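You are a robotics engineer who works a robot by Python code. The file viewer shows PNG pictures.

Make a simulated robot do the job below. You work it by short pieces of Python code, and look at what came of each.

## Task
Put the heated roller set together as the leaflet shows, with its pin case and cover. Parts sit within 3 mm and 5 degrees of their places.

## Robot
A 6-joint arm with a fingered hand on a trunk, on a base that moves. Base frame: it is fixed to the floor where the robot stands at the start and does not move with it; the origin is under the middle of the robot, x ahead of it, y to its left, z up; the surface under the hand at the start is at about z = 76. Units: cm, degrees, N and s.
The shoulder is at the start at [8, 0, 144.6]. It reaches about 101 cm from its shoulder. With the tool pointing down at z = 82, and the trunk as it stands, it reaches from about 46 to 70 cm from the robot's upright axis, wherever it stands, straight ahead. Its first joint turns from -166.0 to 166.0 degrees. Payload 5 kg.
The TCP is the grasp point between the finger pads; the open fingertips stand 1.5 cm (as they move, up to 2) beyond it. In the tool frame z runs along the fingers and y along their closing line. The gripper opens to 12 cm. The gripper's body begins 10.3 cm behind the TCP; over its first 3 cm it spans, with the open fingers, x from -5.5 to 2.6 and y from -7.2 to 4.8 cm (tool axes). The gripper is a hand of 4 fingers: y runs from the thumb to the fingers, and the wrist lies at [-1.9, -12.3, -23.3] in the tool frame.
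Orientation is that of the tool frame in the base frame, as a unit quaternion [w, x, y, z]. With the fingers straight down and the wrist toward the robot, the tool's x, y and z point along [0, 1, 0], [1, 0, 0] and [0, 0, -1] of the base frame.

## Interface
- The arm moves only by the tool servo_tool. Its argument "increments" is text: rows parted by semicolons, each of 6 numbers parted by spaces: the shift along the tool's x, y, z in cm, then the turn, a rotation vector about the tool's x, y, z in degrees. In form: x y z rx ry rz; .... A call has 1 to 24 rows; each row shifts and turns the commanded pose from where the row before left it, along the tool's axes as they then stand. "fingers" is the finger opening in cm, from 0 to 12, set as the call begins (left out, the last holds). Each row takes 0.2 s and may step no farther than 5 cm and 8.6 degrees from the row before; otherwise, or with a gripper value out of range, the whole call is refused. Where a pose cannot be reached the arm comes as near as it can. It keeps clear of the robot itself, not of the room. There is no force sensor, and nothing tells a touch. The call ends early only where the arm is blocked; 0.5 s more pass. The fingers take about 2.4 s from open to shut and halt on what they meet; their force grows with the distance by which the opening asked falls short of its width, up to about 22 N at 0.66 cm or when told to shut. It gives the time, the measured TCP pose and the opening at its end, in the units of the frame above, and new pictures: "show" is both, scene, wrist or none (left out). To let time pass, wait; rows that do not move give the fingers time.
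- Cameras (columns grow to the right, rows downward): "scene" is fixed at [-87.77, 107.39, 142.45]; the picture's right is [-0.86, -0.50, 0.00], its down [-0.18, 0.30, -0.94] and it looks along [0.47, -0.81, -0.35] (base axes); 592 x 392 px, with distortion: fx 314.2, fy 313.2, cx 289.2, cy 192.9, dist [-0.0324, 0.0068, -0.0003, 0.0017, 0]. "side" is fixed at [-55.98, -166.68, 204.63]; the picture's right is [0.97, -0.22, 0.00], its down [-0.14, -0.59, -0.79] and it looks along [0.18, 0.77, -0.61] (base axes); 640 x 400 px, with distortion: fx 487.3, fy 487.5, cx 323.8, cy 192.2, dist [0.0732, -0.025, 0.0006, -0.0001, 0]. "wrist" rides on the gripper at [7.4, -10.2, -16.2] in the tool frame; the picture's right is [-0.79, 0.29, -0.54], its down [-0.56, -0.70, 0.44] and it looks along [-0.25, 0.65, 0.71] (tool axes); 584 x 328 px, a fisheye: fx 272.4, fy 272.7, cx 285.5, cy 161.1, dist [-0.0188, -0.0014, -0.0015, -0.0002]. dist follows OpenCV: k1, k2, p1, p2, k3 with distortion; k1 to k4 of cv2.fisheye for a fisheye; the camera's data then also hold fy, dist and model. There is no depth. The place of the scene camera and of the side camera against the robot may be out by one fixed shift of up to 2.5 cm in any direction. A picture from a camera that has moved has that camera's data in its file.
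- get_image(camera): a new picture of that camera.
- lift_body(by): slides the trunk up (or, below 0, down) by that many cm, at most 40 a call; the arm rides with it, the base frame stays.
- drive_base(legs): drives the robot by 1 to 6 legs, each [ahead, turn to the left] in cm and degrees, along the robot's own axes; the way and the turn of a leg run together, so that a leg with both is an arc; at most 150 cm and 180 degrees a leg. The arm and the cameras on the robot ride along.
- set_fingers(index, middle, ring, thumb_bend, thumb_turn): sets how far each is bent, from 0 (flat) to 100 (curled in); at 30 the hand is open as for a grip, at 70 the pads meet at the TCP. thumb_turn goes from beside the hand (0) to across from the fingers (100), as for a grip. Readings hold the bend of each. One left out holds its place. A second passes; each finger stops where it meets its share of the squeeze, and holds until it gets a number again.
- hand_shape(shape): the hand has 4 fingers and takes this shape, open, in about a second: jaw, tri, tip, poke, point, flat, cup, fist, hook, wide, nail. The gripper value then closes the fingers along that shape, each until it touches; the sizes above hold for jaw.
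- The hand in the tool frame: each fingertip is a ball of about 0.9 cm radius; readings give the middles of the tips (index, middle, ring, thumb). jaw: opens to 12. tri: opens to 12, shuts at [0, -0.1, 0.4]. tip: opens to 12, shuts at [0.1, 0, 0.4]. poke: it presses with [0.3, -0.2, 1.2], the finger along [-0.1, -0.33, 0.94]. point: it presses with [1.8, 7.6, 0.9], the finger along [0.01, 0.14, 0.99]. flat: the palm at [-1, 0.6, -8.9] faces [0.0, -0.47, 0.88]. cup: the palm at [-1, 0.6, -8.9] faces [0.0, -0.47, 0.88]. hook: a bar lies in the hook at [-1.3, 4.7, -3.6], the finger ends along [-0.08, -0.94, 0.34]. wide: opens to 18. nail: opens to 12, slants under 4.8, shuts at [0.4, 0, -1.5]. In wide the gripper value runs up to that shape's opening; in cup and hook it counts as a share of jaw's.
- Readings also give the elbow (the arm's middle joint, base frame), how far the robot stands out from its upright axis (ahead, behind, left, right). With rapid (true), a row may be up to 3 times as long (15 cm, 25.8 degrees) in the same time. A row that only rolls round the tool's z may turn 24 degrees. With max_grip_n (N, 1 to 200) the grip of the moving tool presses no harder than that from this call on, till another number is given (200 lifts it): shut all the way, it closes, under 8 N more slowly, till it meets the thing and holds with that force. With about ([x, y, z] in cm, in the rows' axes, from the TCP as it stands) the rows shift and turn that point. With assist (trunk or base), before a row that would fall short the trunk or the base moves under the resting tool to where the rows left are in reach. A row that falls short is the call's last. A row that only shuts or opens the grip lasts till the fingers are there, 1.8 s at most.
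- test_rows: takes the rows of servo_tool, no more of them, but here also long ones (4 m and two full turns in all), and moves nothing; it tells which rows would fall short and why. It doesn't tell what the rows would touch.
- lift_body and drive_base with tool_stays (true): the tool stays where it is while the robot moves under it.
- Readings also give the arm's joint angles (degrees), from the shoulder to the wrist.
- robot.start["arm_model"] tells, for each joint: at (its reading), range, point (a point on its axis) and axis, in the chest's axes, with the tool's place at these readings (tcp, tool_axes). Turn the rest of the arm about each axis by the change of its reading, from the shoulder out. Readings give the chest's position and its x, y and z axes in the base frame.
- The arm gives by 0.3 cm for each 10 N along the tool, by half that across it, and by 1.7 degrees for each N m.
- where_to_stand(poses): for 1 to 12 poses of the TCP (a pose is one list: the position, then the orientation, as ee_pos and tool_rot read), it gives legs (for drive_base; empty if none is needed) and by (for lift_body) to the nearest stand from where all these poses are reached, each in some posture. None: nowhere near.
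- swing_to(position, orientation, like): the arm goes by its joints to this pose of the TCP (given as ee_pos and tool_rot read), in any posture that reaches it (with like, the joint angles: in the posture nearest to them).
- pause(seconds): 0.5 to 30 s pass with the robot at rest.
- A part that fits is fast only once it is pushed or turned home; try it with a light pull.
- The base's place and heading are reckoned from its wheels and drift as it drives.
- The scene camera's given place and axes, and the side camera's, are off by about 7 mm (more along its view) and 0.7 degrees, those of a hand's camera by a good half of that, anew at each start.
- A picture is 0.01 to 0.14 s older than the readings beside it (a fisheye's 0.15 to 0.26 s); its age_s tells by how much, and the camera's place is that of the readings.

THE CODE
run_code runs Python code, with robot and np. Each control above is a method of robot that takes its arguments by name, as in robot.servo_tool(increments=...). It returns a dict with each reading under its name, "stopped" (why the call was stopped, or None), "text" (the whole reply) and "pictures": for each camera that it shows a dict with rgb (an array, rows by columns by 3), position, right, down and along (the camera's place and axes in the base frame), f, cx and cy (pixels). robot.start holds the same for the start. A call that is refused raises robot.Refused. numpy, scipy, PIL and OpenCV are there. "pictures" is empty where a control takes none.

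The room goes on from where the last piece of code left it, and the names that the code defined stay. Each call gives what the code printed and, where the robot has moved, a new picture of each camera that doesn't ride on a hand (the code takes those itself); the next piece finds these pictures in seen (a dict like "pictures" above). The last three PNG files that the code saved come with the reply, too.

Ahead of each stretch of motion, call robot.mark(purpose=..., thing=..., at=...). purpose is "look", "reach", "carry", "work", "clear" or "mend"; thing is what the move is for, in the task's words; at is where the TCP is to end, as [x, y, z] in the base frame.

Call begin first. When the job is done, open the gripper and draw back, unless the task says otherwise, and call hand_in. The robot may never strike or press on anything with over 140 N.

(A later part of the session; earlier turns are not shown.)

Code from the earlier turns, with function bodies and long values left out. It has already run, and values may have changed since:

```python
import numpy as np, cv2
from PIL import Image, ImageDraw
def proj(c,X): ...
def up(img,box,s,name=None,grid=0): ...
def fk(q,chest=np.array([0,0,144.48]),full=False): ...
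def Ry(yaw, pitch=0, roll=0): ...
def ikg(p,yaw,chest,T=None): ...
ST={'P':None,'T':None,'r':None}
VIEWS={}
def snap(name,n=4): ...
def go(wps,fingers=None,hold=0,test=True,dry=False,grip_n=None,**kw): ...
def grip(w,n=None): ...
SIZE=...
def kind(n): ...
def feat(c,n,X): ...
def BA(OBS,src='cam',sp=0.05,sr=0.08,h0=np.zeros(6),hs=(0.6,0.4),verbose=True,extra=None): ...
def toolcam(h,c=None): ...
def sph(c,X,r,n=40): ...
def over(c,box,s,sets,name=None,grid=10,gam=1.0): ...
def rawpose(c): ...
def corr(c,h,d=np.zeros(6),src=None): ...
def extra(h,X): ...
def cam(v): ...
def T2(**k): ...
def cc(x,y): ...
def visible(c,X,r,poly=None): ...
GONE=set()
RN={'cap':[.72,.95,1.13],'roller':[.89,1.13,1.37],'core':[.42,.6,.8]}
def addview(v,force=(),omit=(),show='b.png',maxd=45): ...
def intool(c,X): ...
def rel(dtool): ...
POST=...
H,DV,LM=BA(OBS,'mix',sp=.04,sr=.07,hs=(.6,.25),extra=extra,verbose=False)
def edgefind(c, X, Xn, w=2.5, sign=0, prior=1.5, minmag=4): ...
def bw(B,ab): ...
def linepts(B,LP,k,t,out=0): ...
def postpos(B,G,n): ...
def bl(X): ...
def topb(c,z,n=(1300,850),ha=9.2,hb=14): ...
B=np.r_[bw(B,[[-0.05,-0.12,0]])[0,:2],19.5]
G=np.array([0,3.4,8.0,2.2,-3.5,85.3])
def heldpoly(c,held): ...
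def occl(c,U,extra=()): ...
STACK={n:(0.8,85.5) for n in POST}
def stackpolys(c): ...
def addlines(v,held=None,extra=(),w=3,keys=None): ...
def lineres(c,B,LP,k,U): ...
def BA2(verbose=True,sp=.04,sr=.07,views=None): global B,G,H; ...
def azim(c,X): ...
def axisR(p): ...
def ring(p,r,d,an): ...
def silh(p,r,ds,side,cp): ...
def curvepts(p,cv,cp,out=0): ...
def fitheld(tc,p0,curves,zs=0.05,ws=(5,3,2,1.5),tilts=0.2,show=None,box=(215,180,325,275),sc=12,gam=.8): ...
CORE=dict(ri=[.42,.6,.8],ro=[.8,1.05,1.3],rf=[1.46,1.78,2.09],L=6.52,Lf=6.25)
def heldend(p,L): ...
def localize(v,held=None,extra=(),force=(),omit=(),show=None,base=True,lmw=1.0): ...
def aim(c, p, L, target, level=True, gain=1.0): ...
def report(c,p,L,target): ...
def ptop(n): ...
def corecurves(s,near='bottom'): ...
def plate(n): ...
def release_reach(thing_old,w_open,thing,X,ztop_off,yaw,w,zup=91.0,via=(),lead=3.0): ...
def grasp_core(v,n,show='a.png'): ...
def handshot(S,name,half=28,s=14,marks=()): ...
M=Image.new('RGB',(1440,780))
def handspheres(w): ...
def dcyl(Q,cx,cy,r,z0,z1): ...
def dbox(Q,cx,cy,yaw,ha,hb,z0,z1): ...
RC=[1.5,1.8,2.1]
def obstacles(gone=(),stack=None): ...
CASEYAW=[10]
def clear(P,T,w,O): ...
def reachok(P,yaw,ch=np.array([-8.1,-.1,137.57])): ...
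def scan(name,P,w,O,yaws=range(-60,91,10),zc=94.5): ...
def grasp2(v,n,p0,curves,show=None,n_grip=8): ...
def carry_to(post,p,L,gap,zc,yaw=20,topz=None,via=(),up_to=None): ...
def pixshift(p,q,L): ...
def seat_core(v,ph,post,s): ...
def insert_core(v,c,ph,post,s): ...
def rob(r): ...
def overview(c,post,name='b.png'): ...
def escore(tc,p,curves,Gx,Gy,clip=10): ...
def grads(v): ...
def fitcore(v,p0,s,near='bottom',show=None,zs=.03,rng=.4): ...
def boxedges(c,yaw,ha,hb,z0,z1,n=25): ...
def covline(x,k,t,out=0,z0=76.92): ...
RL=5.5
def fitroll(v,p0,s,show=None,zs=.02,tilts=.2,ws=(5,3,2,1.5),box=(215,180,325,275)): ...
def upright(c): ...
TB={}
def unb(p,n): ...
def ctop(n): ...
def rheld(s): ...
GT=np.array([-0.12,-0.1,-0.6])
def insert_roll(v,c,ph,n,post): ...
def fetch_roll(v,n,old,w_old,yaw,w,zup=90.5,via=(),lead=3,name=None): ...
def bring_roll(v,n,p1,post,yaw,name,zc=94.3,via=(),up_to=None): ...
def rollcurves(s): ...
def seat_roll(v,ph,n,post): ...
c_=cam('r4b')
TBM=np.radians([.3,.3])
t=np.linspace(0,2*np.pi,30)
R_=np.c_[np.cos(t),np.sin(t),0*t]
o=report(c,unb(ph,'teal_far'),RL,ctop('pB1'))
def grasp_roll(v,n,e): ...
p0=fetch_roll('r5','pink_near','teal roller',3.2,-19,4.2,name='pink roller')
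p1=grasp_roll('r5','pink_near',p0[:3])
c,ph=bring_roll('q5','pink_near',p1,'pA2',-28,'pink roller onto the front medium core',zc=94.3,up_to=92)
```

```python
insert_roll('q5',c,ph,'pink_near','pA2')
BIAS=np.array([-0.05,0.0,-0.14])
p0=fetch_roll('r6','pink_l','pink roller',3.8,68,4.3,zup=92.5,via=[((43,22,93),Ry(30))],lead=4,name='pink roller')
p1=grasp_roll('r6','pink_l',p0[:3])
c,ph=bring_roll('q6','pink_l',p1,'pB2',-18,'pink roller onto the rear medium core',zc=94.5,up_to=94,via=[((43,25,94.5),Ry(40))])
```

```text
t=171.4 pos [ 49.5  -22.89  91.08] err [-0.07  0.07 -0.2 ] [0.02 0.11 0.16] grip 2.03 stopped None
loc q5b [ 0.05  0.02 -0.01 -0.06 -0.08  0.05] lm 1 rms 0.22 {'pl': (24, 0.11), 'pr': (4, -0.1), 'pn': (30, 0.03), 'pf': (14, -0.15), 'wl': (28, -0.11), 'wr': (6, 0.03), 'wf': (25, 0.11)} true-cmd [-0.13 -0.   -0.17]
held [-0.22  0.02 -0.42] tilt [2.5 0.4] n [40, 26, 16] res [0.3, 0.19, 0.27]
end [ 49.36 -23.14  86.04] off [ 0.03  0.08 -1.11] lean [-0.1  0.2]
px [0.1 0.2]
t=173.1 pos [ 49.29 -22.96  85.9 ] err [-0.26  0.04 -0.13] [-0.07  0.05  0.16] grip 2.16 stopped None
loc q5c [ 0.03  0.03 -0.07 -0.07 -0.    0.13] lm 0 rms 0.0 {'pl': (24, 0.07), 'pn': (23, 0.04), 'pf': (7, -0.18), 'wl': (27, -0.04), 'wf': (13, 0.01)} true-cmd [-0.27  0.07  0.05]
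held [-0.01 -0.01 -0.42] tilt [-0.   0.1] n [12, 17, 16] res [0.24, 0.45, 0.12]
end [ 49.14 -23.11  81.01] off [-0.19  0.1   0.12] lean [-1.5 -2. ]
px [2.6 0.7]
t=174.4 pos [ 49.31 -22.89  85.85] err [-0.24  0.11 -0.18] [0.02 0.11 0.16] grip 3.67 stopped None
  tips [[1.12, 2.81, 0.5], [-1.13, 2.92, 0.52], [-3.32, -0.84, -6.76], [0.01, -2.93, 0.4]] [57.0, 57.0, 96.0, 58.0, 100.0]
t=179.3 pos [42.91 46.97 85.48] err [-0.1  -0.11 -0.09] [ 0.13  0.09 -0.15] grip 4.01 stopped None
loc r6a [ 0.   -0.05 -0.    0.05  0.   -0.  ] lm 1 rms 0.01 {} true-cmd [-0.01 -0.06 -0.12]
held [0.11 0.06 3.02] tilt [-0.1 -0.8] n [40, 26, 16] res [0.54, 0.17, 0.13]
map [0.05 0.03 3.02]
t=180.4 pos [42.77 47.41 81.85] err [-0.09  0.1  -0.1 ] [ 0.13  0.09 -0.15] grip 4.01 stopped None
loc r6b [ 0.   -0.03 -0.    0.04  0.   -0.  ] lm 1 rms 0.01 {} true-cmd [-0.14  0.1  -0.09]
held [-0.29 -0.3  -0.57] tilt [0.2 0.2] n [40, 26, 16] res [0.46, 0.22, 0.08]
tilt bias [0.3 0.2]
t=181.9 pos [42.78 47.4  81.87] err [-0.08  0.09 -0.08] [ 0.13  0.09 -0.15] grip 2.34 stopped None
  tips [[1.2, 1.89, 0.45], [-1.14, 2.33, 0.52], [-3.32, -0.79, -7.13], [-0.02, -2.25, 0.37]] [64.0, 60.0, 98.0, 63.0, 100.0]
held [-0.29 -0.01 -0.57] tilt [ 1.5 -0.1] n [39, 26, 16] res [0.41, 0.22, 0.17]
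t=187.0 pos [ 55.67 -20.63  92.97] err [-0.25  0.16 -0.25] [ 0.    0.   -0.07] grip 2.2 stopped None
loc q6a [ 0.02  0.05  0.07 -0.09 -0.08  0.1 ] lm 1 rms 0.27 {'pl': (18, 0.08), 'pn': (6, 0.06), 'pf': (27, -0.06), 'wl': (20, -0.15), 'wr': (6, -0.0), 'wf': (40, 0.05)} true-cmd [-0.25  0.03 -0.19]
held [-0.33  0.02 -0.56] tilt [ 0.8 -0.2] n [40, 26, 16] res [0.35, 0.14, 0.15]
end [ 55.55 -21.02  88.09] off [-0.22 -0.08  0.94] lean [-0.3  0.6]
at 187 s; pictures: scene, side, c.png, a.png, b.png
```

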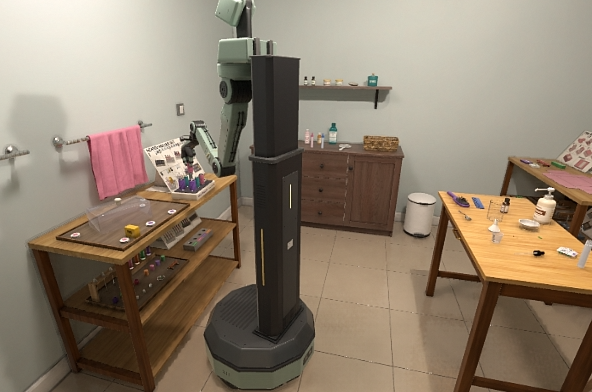

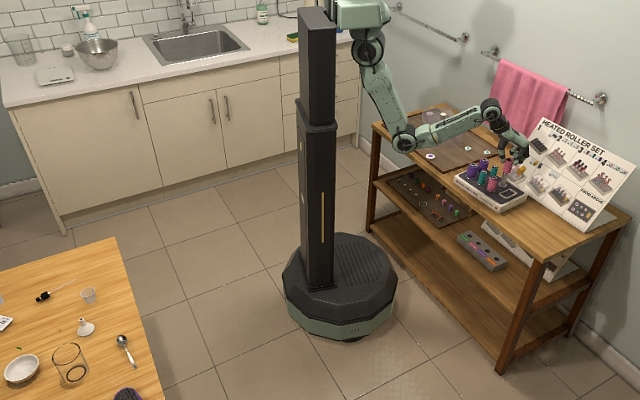

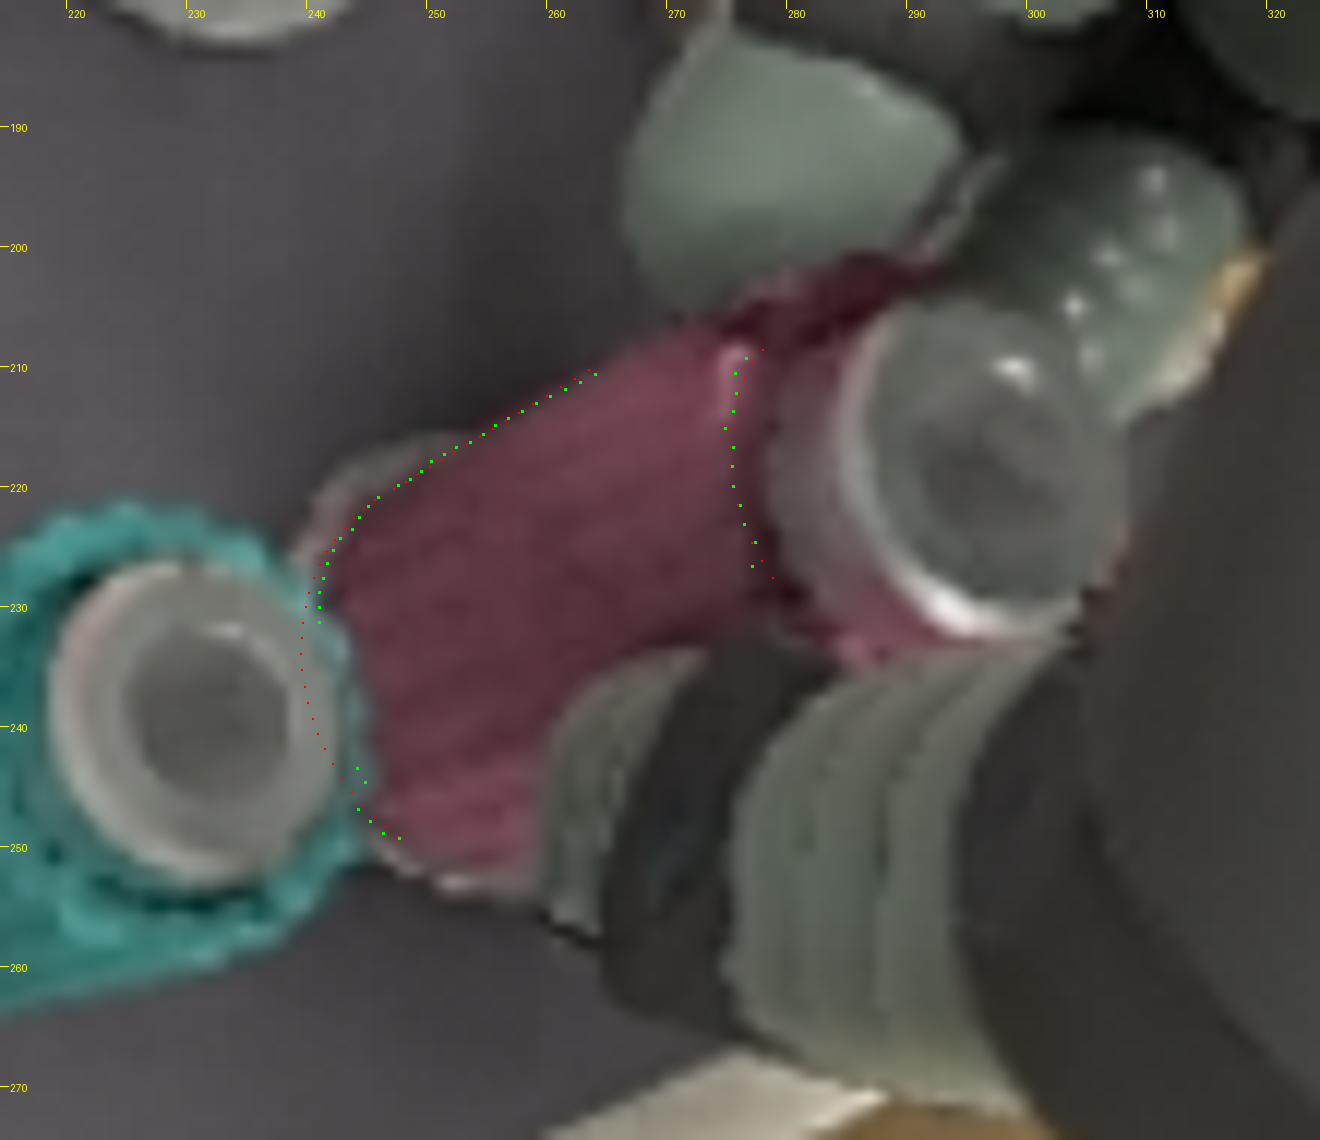

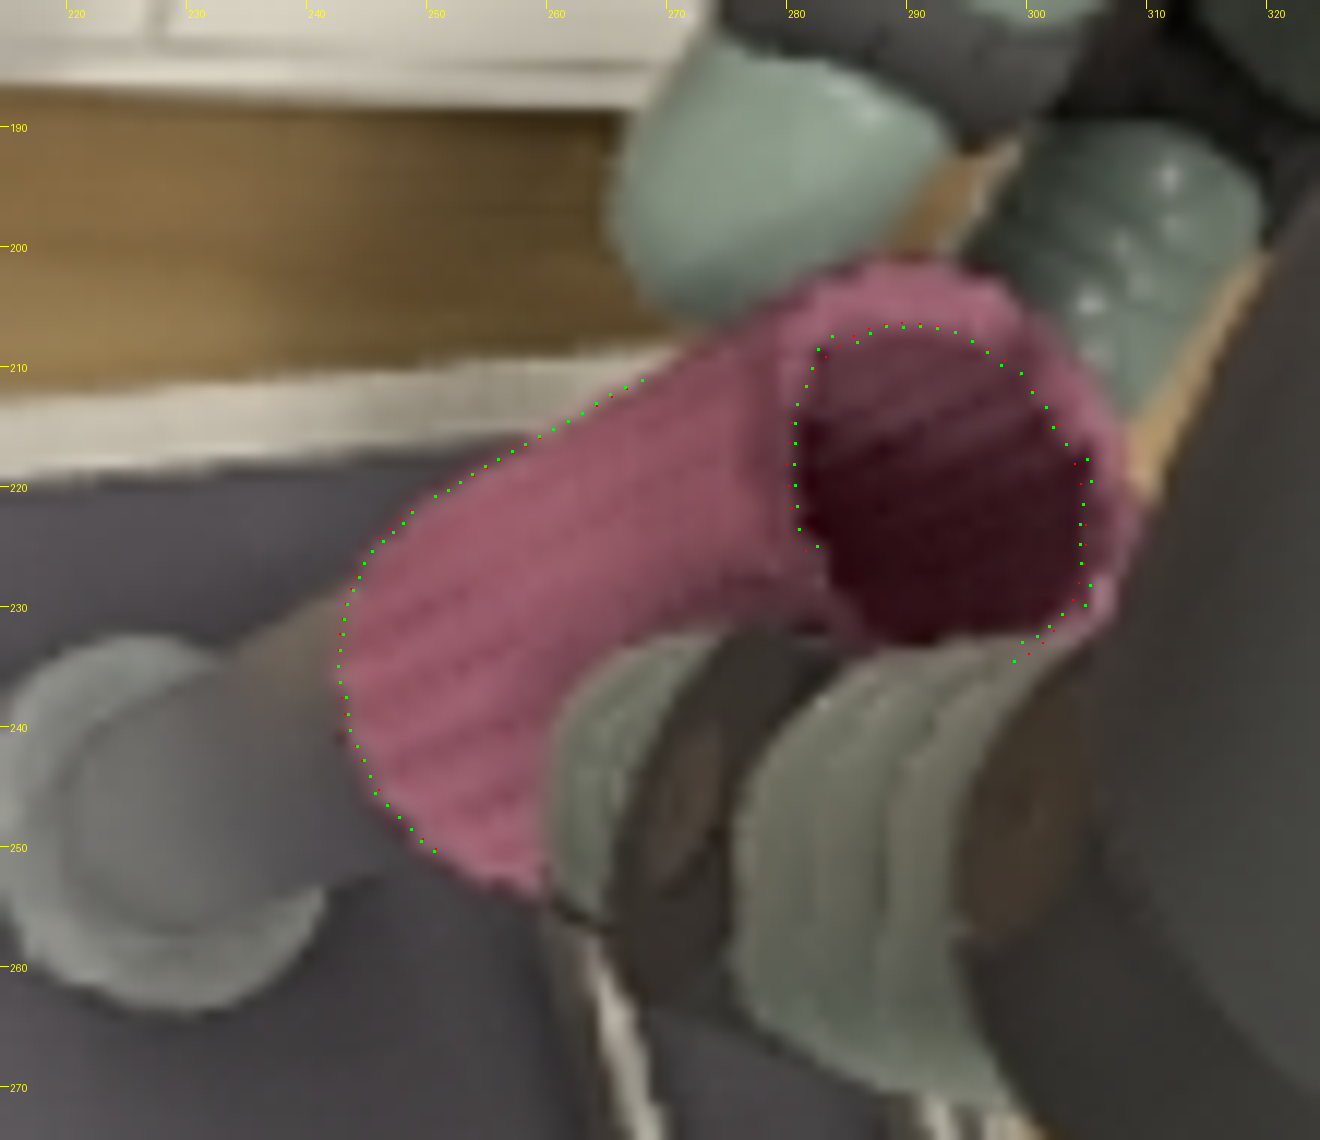

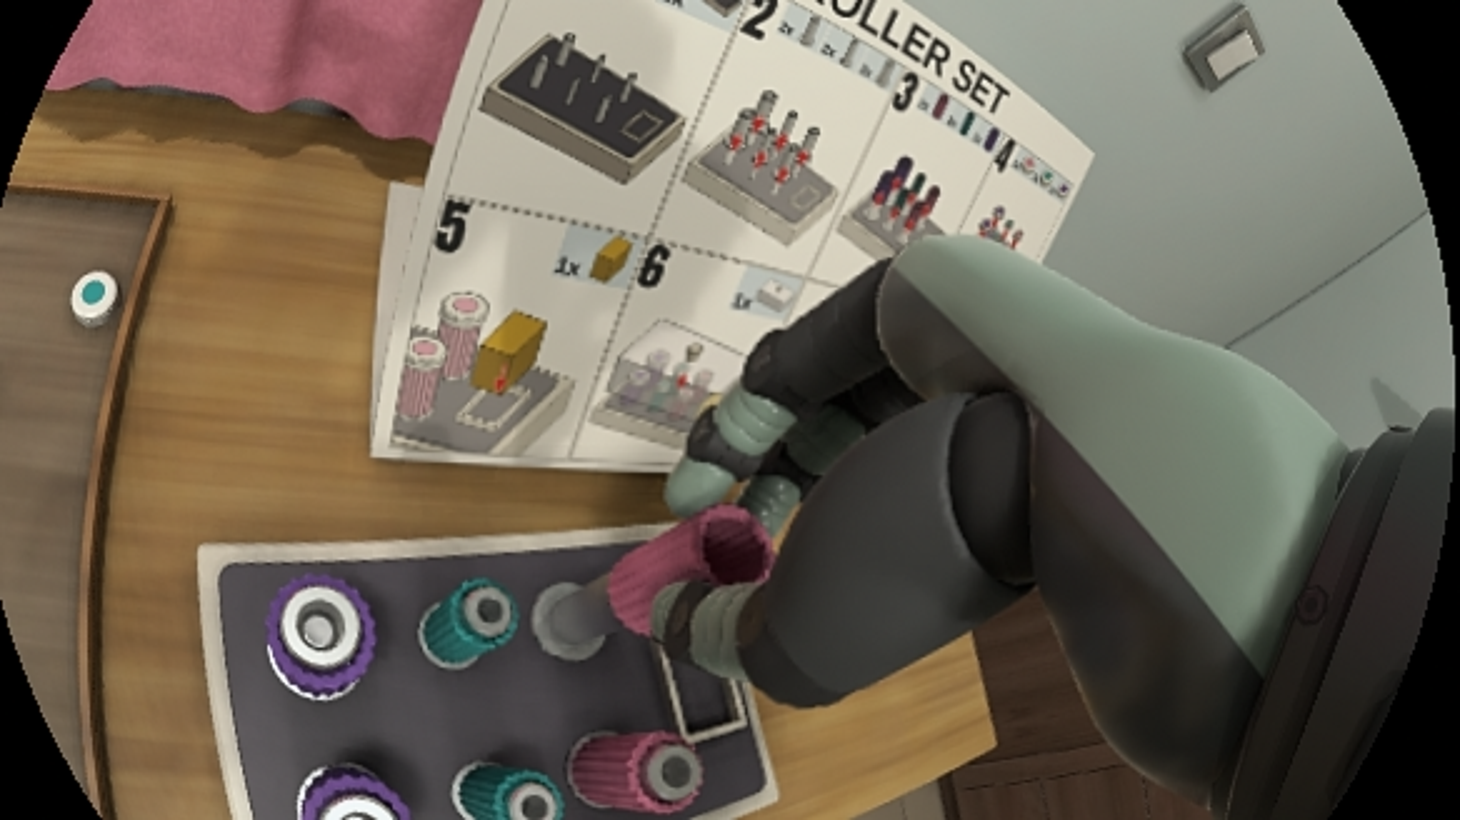

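```python
insert_roll('q6',c,ph,'pink_l','pB2')
def capcrop(v,n,half=24,s=9):
    c=cam(v); u=proj(c,LM[n]-[0,0,.4])[0]; box=(int(u[0]-half),int(u[1]-half),int(u[0]+half),int(u[1]+half))
    t=np.linspace(0,2*np.pi,24); R_=np.c_[np.cos(t),np.sin(t),0*t]*[1.46,1.78,2.09][SIZE[n]]
    return over(c,box,s,[(LM[n]+R_,'red'),(np.r_[LM[n][:2],76.92]+R_,'lime')],gam=.8,grid=0)
L=[('g1a','tealcap1'),('r1a','tealcap1'),('r2b','tealcap1'),('g6a','pinkcap_far'),('p3c','purcap2'),('r3b','pinkcap_near')]
M=Image.new('RGB',(432*3,432*2))
for i,(v,n) in enumerate(L): M.paste(capcrop(v,n),(432*(i%3),432*(i//3)))
M.save('a.png')
CASEYAW[0]=9
RC=[1.46,1.78,2.09]
for n in ['purcap1','purcap2','pinkcap_near','pinkcap_far','tealcap1','tealcap2']:
    scan(n,np.r_[LM[n][:2],78.37],2*RC[SIZE[n]]+.9,obstacles(gone=[n]),range(-70,101,10),zc=90)
for n in POST:
    for lv in (2,3):
        scan(n+' %d'%lv,np.r_[postpos(B,G,n)[:2],87.85],2*RC[SIZE[n]]+.7,obstacles(stack={k:lv for k in POST if k!=n}),range(-50,61,10),zc=91)
```

```text
t=188.3 pos [ 56.01 -20.55  90.99] err [-0.1   0.1  -0.19] [ 0.19  0.14 -0.14] grip 2.11 stopped None
loc q6b [ 0.03  0.02  0.02 -0.04 -0.09  0.1 ] lm 1 rms 0.23 {'pl': (17, 0.04), 'pr': (4, -0.26), 'pn': (4, 0.06), 'pf': (25, -0.1), 'wl': (19, -0.09), 'wr': (6, 0.14), 'wf': (39, 0.0)} true-cmd [-0.19  0.04 -0.09]
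held [-0.36  0.02 -0.56] tilt [ 1.3 -0.8] n [40, 26, 16] res [0.44, 0.22, 0.22]
end [ 55.78 -20.86  86.16] off [ 0.01  0.07 -0.99] lean [-0.6  0.9]
px [0.3 0.6]
t=189.8 pos [ 55.92 -20.51  85.92] err [-0.19  0.17  0.11] [ 0.26  0.05 -0.14] grip 2.07 stopped None
loc q6c [ 0.02  0.07  0.1  -0.09 -0.12  0.11] lm 1 rms 0.23 {'pl': (16, 0.0), 'pf': (18, -0.18), 'wl': (18, -0.09), 'wr': (6, -0.0), 'wf': (30, 0.12)} true-cmd [-0.26  0.05  0.23]
held [-0.12 -0.14 -0.56] tilt [ 0.2 -1.8] n [14, 26, 16] res [0.45, 0.64, 0.11]
end [ 55.52 -20.68  81.1 ] off [-0.25  0.25  0.22] lean [-1.7  0.2]
px [3.1 2.7]
Traceback (most recent call last):
  File "code64", line 2, in <module>
    insert_roll('q6',c,ph,'pink_l','pB2')
    ~~~~~~~~~~~^^^^^^^^^^^^^^^^^^^^^^^^^^
  File "code55", line 6, in insert_roll
    seat_roll(v,ph,n,post)
    ~~~~~~~~~^^^^^^^^^^^^^
  File "code59", line 9, in seat_roll
    assert abs(o[2])<.35 and d.max()<3
           ^^^^^^^^^^^^^^^^^^^^^^^^^^^
AssertionError
at 190 s; pictures: scene, side, c.png
```

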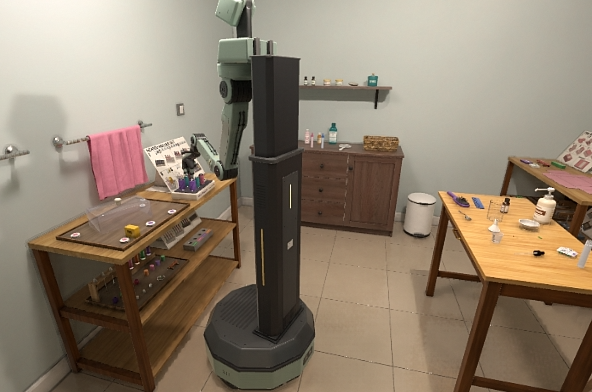

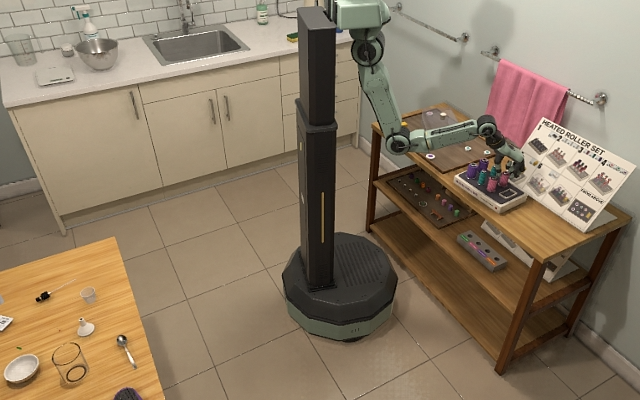

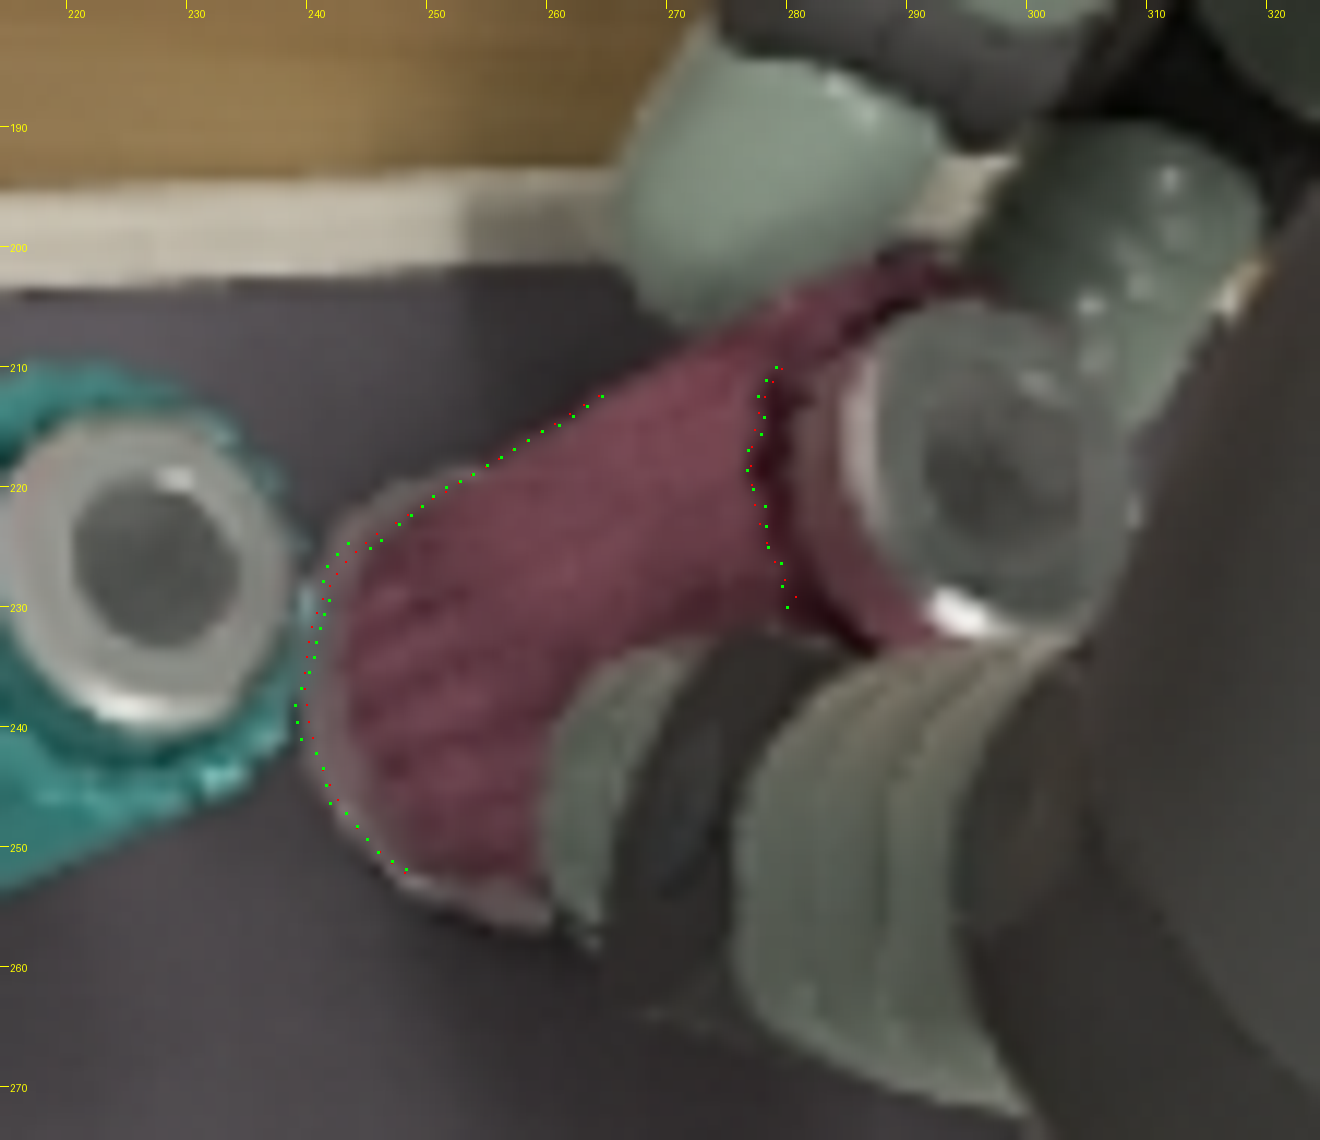

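```python
def capcrop(v,n,half=24,s=9):
    c=cam(v); u=proj(c,LM[n]-[0,0,.4])[0]; box=(int(u[0]-half),int(u[1]-half),int(u[0]+half),int(u[1]+half))
    t=np.linspace(0,2*np.pi,24); R_=np.c_[np.cos(t),np.sin(t),0*t]*[1.46,1.78,2.09][SIZE[n]]
    return over(c,box,s,[(LM[n]+R_,'red'),(np.r_[LM[n][:2],76.92]+R_,'lime')],gam=.8,grid=0)
L=[('g1a','tealcap1'),('r1a','tealcap1'),('r2b','tealcap1'),('g6a','pinkcap_far'),('p3c','purcap2'),('r3b','pinkcap_near')]
M=Image.new('RGB',(432*3,432*2))
for i,(v,n) in enumerate(L): M.paste(capcrop(v,n),(432*(i%3),432*(i//3)))
M.save('a.png')
CASEYAW[0]=9
RC=[1.46,1.78,2.09]
for n in ['purcap1','purcap2','pinkcap_near','pinkcap_far','tealcap1','tealcap2']:
    scan(n,np.r_[LM[n][:2],78.37],2*RC[SIZE[n]]+.9,obstacles(gone=[n]),range(-70,101,10),zc=90)
for n in POST:
    for lv in (2,3):
        scan(n+' %d'%lv,np.r_[postpos(B,G,n)[:2],87.85],2*RC[SIZE[n]]+.7,obstacles(stack={k:lv for k in POST if k!=n}),range(-50,61,10),zc=91)
```

```text
purcap1  -70:2.1X -60:1.3X -50:0.7X -40:0.2X -30:-0.1 -20:-0.1 -10:-0.2 0:-0.4 10:-0.4 20:-0.4 30:-0.4 40:-0.2 50:0.0 60:0.4 70:0.8 80:1.3 90:1.9 100:2.1
purcap2  -70:0.4X -60:0.3X -50:-0.2X -40:-0.5 -30:-0.5 -20:-0.4 -10:-0.1X 0:0.0X 10:0.1X 20:0.1X 30:0.0X 40:-0.1 50:-0.3 60:-0.5 70:-0.5 80:-0.2 90:0.3X 100:0.5X
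pinkcap_near  -70:-2.4X -60:-2.4X -50:-2.3X -40:-1.9X -30:-1.4X -20:-0.7 -10:0.1 0:0.1 10:-0.0 20:-0.0 30:0.1 40:0.2 50:0.1 60:-0.6 70:-1.3 80:-1.7 90:-1.8 100:-1.9
pinkcap_far  -70:-0.4X -60:-0.4X -50:-0.3X -40:-0.1X -30:0.3X -20:0.7X -10:1.1 0:1.7 10:1.7 20:1.2 30:0.7 40:0.3 50:-0.1 60:-0.3 70:-0.5 80:-0.5 90:-0.5X 100:-0.5X
tealcap1  -70:-1.5 -60:-2.1 -50:-1.6 -40:-1.0 -30:-0.3 -20:0.5 -10:1.1 0:1.6 10:2.2 20:2.7 30:2.9 40:2.4 50:1.9 60:1.3 70:0.6 80:-0.1 90:-0.8 100:-1.7
tealcap2  -70:-0.6 -60:-0.6 -50:-0.6 -40:-0.4 -30:-0.5 -20:-0.6 -10:-0.6 0:-0.4 10:-0.1 20:0.4 30:0.5 40:0.1 50:-0.3 60:-0.5 70:-0.5 80:-0.5 90:-0.4X 100:-0.4X
pB0 2  -50:0.3 -40:0.6 -30:1.0 -20:1.4 -10:1.6 0:1.2 10:1.0 20:0.9 30:1.0 40:1.2 50:1.6 60:2.1
pB0 3  -50:-0.5 -40:-0.2 -30:0.3 -20:1.0 -10:0.9 0:0.4 10:0.1 20:0.0 30:0.1 40:0.5 50:1.0 60:1.6
pB1 2  -50:0.4 -40:0.5 -30:0.8 -20:1.1 -10:1.5 0:1.9 10:2.0 20:1.9 30:2.0 40:1.7 50:1.3 60:0.9
pB1 3  -50:-0.5 -40:-0.3 -30:0.0 -20:0.5 -10:1.1 0:1.4 10:1.1 20:1.1 30:1.2 40:1.4 50:0.8 60:0.3
pB2 2  -50:1.0 -40:1.4 -30:1.8 -20:2.3 -10:2.0 0:1.7 10:1.5 20:1.4 30:1.5 40:1.7 50:1.8 60:1.3
pB2 3  -50:0.2 -40:0.7 -30:1.3 -20:1.9 -10:1.4 0:0.9 10:0.6 20:0.5 30:0.6 40:0.9 50:1.4 60:0.8
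pA0 2  -50:0.3 -40:0.6 -30:1.0 -20:1.2 -10:0.9 0:0.7 10:0.7 20:0.9 30:0.7 40:0.7 50:0.9 60:1.2X
pA0 3  -50:-0.5 -40:-0.2 -30:0.3 -20:0.5 -10:-0.0 0:-0.3 10:-0.2 20:-0.0 30:-0.3 40:-0.2 50:0.0 60:0.5X
pA1 2  -50:0.4 -40:0.5 -30:0.8 -20:1.1 -10:1.5 0:1.5 10:1.5 20:1.7 30:1.5 40:1.5 50:1.3 60:0.9X
pA1 3  -50:-0.5 -40:-0.3 -30:0.0 -20:0.5 -10:0.8 0:0.6 10:0.6 20:0.9 30:0.6 40:0.6 50:0.8 60:0.3X
pA2 2  -50:1.0 -40:1.4 -30:1.8 -20:1.6 -10:1.3 0:1.0 10:1.1 20:1.3 30:1.0 40:1.1 50:1.3 60:1.3
pA2 3  -50:0.2 -40:0.7 -30:1.3 -20:0.8 -10:0.4 0:0.2 10:0.2 20:0.4 30:0.2 40:0.2 50:0.4 60:0.8
at 190 s; pictures: a.png
```

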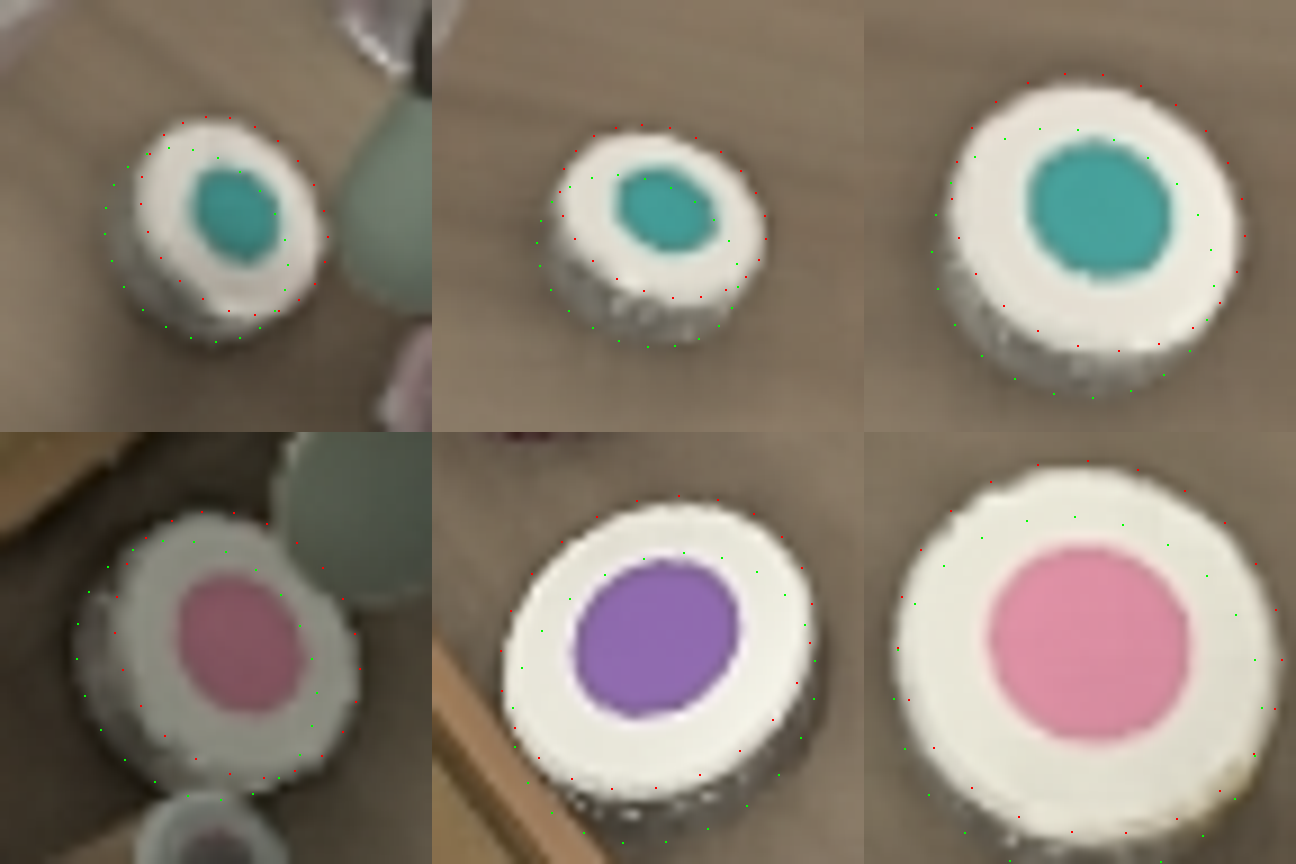

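```python
TR=np.array([48.9,26.7,15.3])
def tl(X):
    t=np.radians(TR[2]); d=np.array(X)[:2]-TR[:2]; return np.array([np.cos(t)*d[0]+np.sin(t)*d[1],-np.sin(t)*d[0]+np.cos(t)*d[1]])
def topt(c,ctr,z,half=6,n=480,FR=None,lab=''):
    FR=TR if FR is None else FR
    b,a=np.meshgrid(np.linspace(ctr[1]+half,ctr[1]-half,n),np.linspace(ctr[0]+half,ctr[0]-half,n)); Gd=bw(FR,np.c_[a.ravel(),b.ravel(),np.full(a.size,z)])
    uv=proj(c,Gd).reshape(n,n,2).astype(np.float32)
    im=Image.fromarray((255*(np.clip(cv2.remap(c['rgb'].astype(np.float32),uv[...,0],uv[...,1],cv2.INTER_CUBIC),0,255)/255)**.75).astype(np.uint8)); d=ImageDraw.Draw(im)
    for x in range(-half,half+1):
        for y in range(-half,half+1):
            px,py=(half-x)/2/half*(n-1),(half-y)/2/half*(n-1); d.rectangle([px-1,py-1,px,py],fill=(255,0,0) if x%5 or y%5 else (0,255,0))
    d.text((3,3),lab+' %s z=%.1f'%(np.round(ctr,2),z),fill=(255,255,0)); return im
L=[('r1a','purcap2'),('vB','purcap2'),('g5a','pinkcap_near'),('r3a','pinkcap_near'),('q2a','tealcap2'),('r1a','tealcap2')]
M=Image.new('RGB',(1440,960))
for i,(v,n) in enumerate(L): M.paste(topt(cam(v),tl(LM[n]),77.5,lab=v+n),(480*(i//2),480*(i%2)))
M.save('a.png')
M=Image.new('RGB',(1440,960))
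for i,v in enumerate(['vA','r3a','r3b','r5a','g5a','r6a']): M.paste(topt(cam(v),tl([32.1,36.3]),81.3,lab=v),(480*(i%3),480*(i//3)))
M.save('b.png')
```

```text
at 190 s; pictures: a.png, b.png
```

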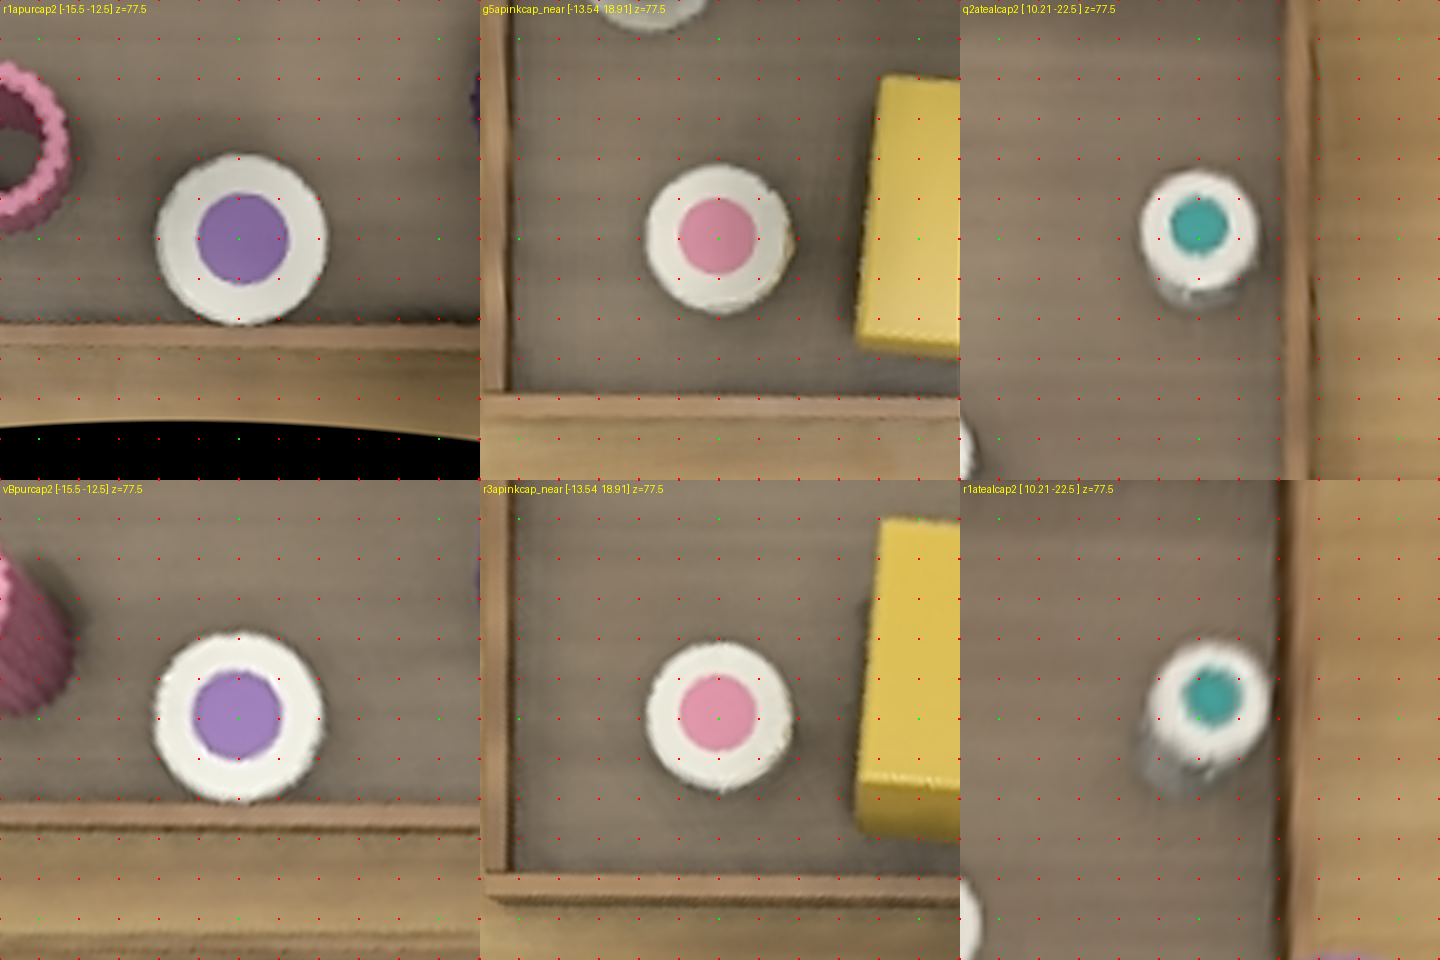

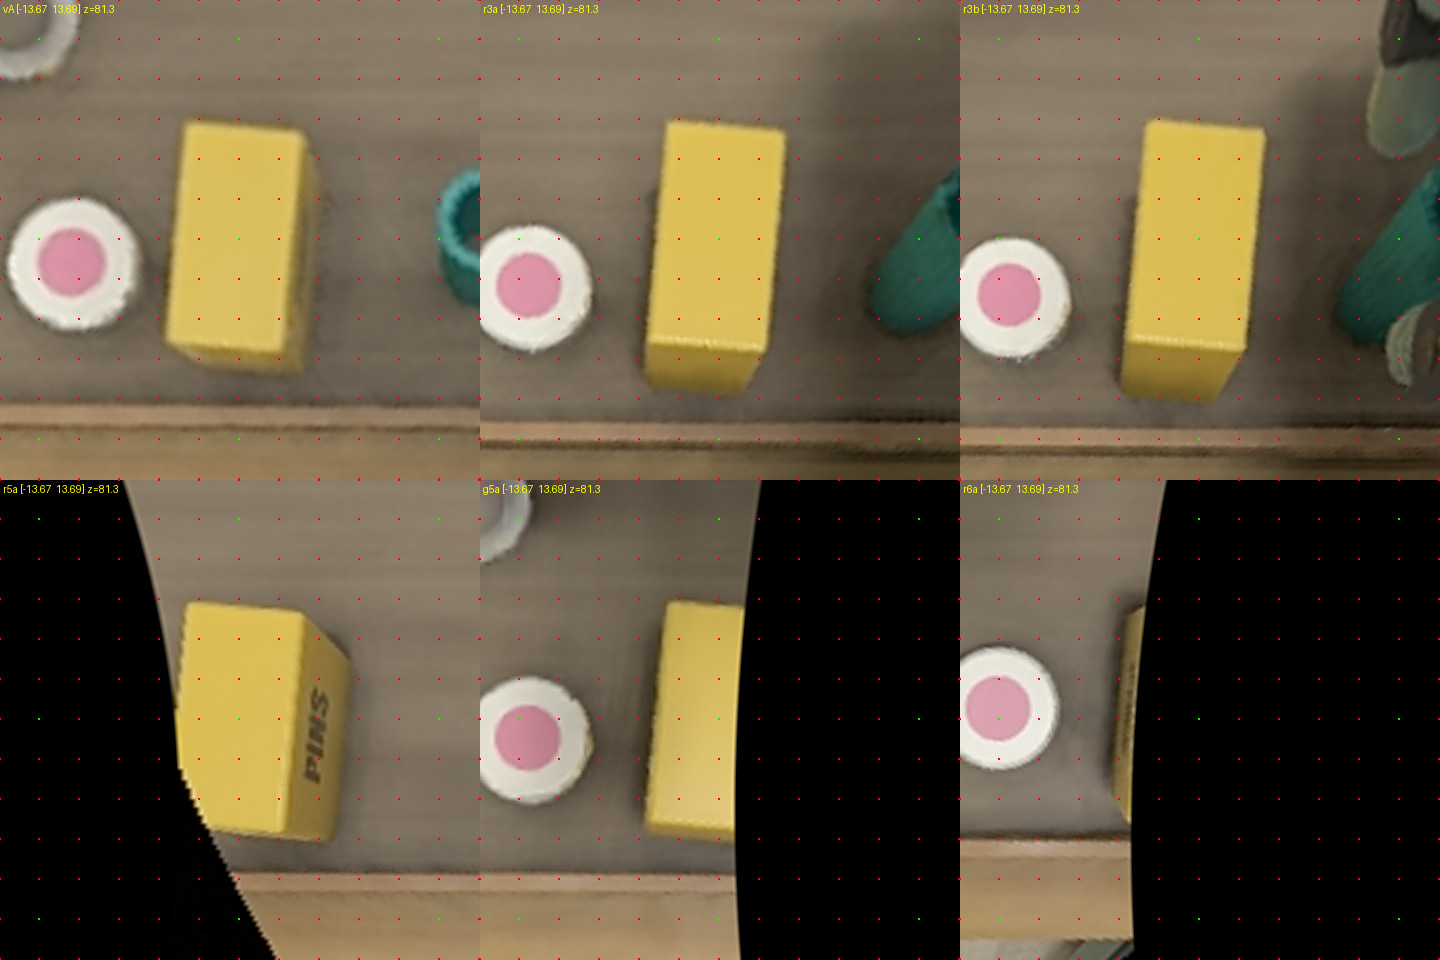

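```python
CASE=np.r_[bw(TR,[[-13.6,13.68,0]])[0,:2],10.3]; print(CASE)
_obs=obstacles
def obstacles2(gone=(),stack=None):
    O=_obs(gone,stack)
    for k in [k for k in O if k.startswith('rim')]: del O[k]
    if 'case' in O: O['case']=(dbox,CASE[0],CASE[1],CASE[2],2.87,1.5,76.8,81.4)
    for k,(a,b,ha,hb) in dict(rim_n=(-17.62-.28,-12.5,.28,15),rim_n2=(-17.45-.28,15,.28,12),rim_r=(0,-24.58-.28,18,.28),rim_l=(0,24.1+.28,18,.28)).items():
        p=bw(TR,[[a,b,0]])[0]; O[k]=(dbox,p[0],p[1],TR[2],ha,hb,76,77.5)
    return O
ch=np.array([-8.1,-.1,137.57])
for n in ['purcap1','purcap2','pinkcap_near','pinkcap_far','tealcap1','tealcap2']:
    P=np.r_[LM[n][:2],78.33]; O=obstacles2(gone=[n]); R=RC[SIZE[n]]; s=[]
    for y in range(-80,111,5):
        d,w=min(clear(P,Ry(y),w,O) for w in (2*R+.7,2*R,2*R-.5))
        if d>.2:
            q,e=ikg(P,y,ch); q2,e2=ikg(P+[0,0,5],y,ch); el=fk(q,ch,True)[2][3]
            if e<.01 and q[5]>-118: s.append('%d:%.1f(J6 %d/%d el %.0f J4 %d)'%(y,d,q[5],q2[5],el[0]-ch[0],q[3]))
    print(n,' '.join(s))
```

```text
[32.17223579 36.306472   10.3       ]
purcap1 -70:2.0(J6 -117/-124 el 16 J4 89) -65:1.8(J6 -115/-121 el 15 J4 91) -60:1.4(J6 -113/-119 el 14 J4 93) -55:1.1(J6 -110/-117 el 14 J4 95) -50:0.8(J6 -108/-114 el 13 J4 97) -45:0.5(J6 -105/-111 el 12 J4 99) -40:0.3(J6 -102/-109 el 12 J4 100) 55:0.3(J6 -72/-80 el 7 J4 111) 60:0.5(J6 -74/-82 el 8 J4 110) 65:0.7(J6 -76/-84 el 8 J4 109) 70:0.9(J6 -79/-86 el 9 J4 108) 75:1.1(J6 -81/-89 el 10 J4 106) 80:1.4(J6 -84/-91 el 11 J4 105) 85:1.7(J6 -87/-94 el 12 J4 103) 90:2.0(J6 -90/-96 el 13 J4 102) 95:2.1(J6 -92/-99 el 14 J4 100) 100:1.9(J6 -95/-102 el 15 J4 98) 105:1.6(J6 -98/-104 el 16 J4 96) 110:1.4(J6 -100/-107 el 17 J4 94)
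purcap2 -70:0.4(J6 -110/-116 el 11 J4 104) -65:0.6(J6 -107/-113 el 11 J4 105) -60:0.4(J6 -104/-111 el 10 J4 107) 90:0.4(J6 -102/-109 el 13 J4 102) 95:0.6(J6 -105/-111 el 14 J4 100) 100:0.4(J6 -107/-114 el 15 J4 98)
pinkcap_near 45:0.3(J6 -67/-75 el 11 J4 102)
pinkcap_far -15:0.4(J6 -60/-73 el 30 J4 16) -10:0.7(J6 -62/-72 el 29 J4 29) -5:0.9(J6 -61/-70 el 28 J4 35) 0:1.2(J6 -60/-69 el 28 J4 39) 5:1.3(J6 -58/-67 el 27 J4 43) 10:1.1(J6 -57/-65 el 27 J4 45) 15:0.9(J6 -55/-64 el 27 J4 48) 20:0.7(J6 -54/-62 el 27 J4 49) 25:0.4(J6 -52/-61 el 27 J4 50)
tealcap1 -20:0.5(J6 -71/-79 el 21 J4 86) -15:0.8(J6 -69/-77 el 21 J4 87) -10:1.1(J6 -68/-75 el 20 J4 88) -5:1.3(J6 -66/-74 el 20 J4 88) 0:1.6(J6 -65/-73 el 20 J4 88) 5:1.8(J6 -64/-72 el 20 J4 88) 10:2.1(J6 -64/-72 el 20 J4 88) 15:2.3(J6 -64/-72 el 21 J4 88) 20:2.6(J6 -64/-72 el 21 J4 87) 25:2.6(J6 -65/-73 el 21 J4 86) 30:2.4(J6 -66/-74 el 22 J4 85) 35:2.2(J6 -68/-75 el 23 J4 84) 40:2.0(J6 -69/-77 el 23 J4 82) 45:1.8(J6 -71/-78 el 24 J4 81) 50:1.5(J6 -73/-80 el 25 J4 79) 55:1.3(J6 -75/-82 el 26 J4 77) 60:1.1(J6 -77/-84 el 27 J4 74) 65:0.9(J6 -79/-86 el 28 J4 72) 70:0.6(J6 -81/-88 el 29 J4 69) 75:0.3(J6 -83/-90 el 30 J4 66)
tealcap2 20:0.3(J6 -61/-69 el 28 J4 72) 25:0.5(J6 -62/-70 el 28 J4 71) 30:0.5(J6 -63/-71 el 29 J4 69) 35:0.3(J6 -64/-72 el 30 J4 67)
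at 190 s; pictures: none, as the robot has not moved
```

```python
for n in POST: STACK[n]=(CORE['rf'][SIZE[n]],87.3)
FLOOR=76.9; CAPH=LM['purcap1'][2]-FLOOR; print(CAPH)
CAPR={}
def capcurves(n):
    s=SIZE[n]; rd,ro=CAPR.get(n,(RN['cap'][s],RC[s])); a=-54
    return [dict(t='ring',r=rd,d=0,an=(a+5,a+290),sign=[(1,0,0),(0,1,0),(0,1,0)][s],n=44),
            dict(t='ring',r=ro,d=0.17,an=(a+15,a+105),sign=-1,n=18,w=.7)]
def fitcap(v,p0,n,show=None,zs=.02,tilts=.1,ws=(5,3,2,1.5),box=(240,180,330,260)):
    return fitheld(toolcam(H,VIEWS[v]),p0,capcurves(n),ws=ws,zs=zs,tilts=tilts,show=show,box=box,sc=14)
def calcap(v,p,n):
    tc=toolcam(H,VIEWS[v]); out=[]
    for cv in capcurves(n):
        X0=curvepts(p,cv,tc['position']); X1=curvepts(p,cv,tc['position'],.1)
        U,N,b,ok,t=edgefind(tc,X0,X1,w=2,sign=cv['sign']); k=((proj(tc,X1)-proj(tc,X0))*N).sum(1)/.1
        out.append(cv['r']+np.median((t/k)[ok]))
    CAPR[n]=tuple(out); print('radii',np.round(out,3))
def reach_cap(v,n,old,w_old,yaw,w,name,zup=90.5,via=(),yaw_hi=None,lead=3,h=3.0,zhi=None):
    P=ST['P']; X=LM[n]
    robot.mark(purpose='clear',thing=old,at=[float(P[0]),float(P[1]),zup]); grip(w_old)
    robot.mark(purpose='reach',thing=name,at=[float(X[0]),float(X[1]),78.3])
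    Pt=np.r_[X[:2],78.3+h]-BIAS
    go([(np.r_[P[:2],zup],ST['T'])]+list(via)+[(np.r_[Pt[:2],zup-.5 if zhi is None else zhi],Ry(yaw if yaw_hi is None else yaw_hi,1.5)),(Pt,Ry(yaw,1.5))],fingers=w,hold=3,blend=lead)
    snap(v+'a',6); c=localize(v+'a',force=[n],base=False)
    e=intool(c,LM[n]); p0=fitcap(v+'a',np.r_[e,upright(c)],n,ws=(3,2,1.5),tilts=.002,box=(215,190,305,270),show='c.png'); print('map',e.round(2),'tcp',c['Pt'].round(2))
    return c,p0
BIAS=np.array([-0.1,0.03,-0.14])
c,p0=reach_cap('k1','purcap2','pink roller',3.8,-64,5.0,'purple cap',via=[((44,-1,89.5),Ry(-35,1.5))],yaw_hi=-56,zhi=85.0)
up(c['rgb'],(0,0,584,328),2.5,'a.png')
```

```text
1.1141100648490152
t=191.5 pos [ 56.03 -20.55  85.75] err [-0.08  0.13 -0.06] [ 0.03  0.17 -0.14] grip 3.87 stopped None
  tips [[1.12, 2.84, 0.56], [-1.15, 2.76, 0.46], [-3.33, -0.85, -6.64], [-0.04, -2.99, 0.43]] [57.0, 57.0, 95.0, 57.0, 100.0]
t=195.0 pos [37.23 10.33 81.6 ] err [-0.12 -0.19  0.16] [-0.16  0.07 -0.12] grip 4.78 stopped None
loc k1a [ 0.03  0.12  0.02 -0.13  0.03 -0.01] lm 3 rms 0.02 {} true-cmd [-0.29 -0.24  0.16]
held [ 0.3  -0.25  3.59] tilt [ 0.2 -1.5] n [44, 18] res [0.13, 0.5]
map [ 0.3  -0.25  3.58] tcp [37.06 10.29 81.6 ]
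at 195 s; pictures: scene, side, c.png, a.png
```

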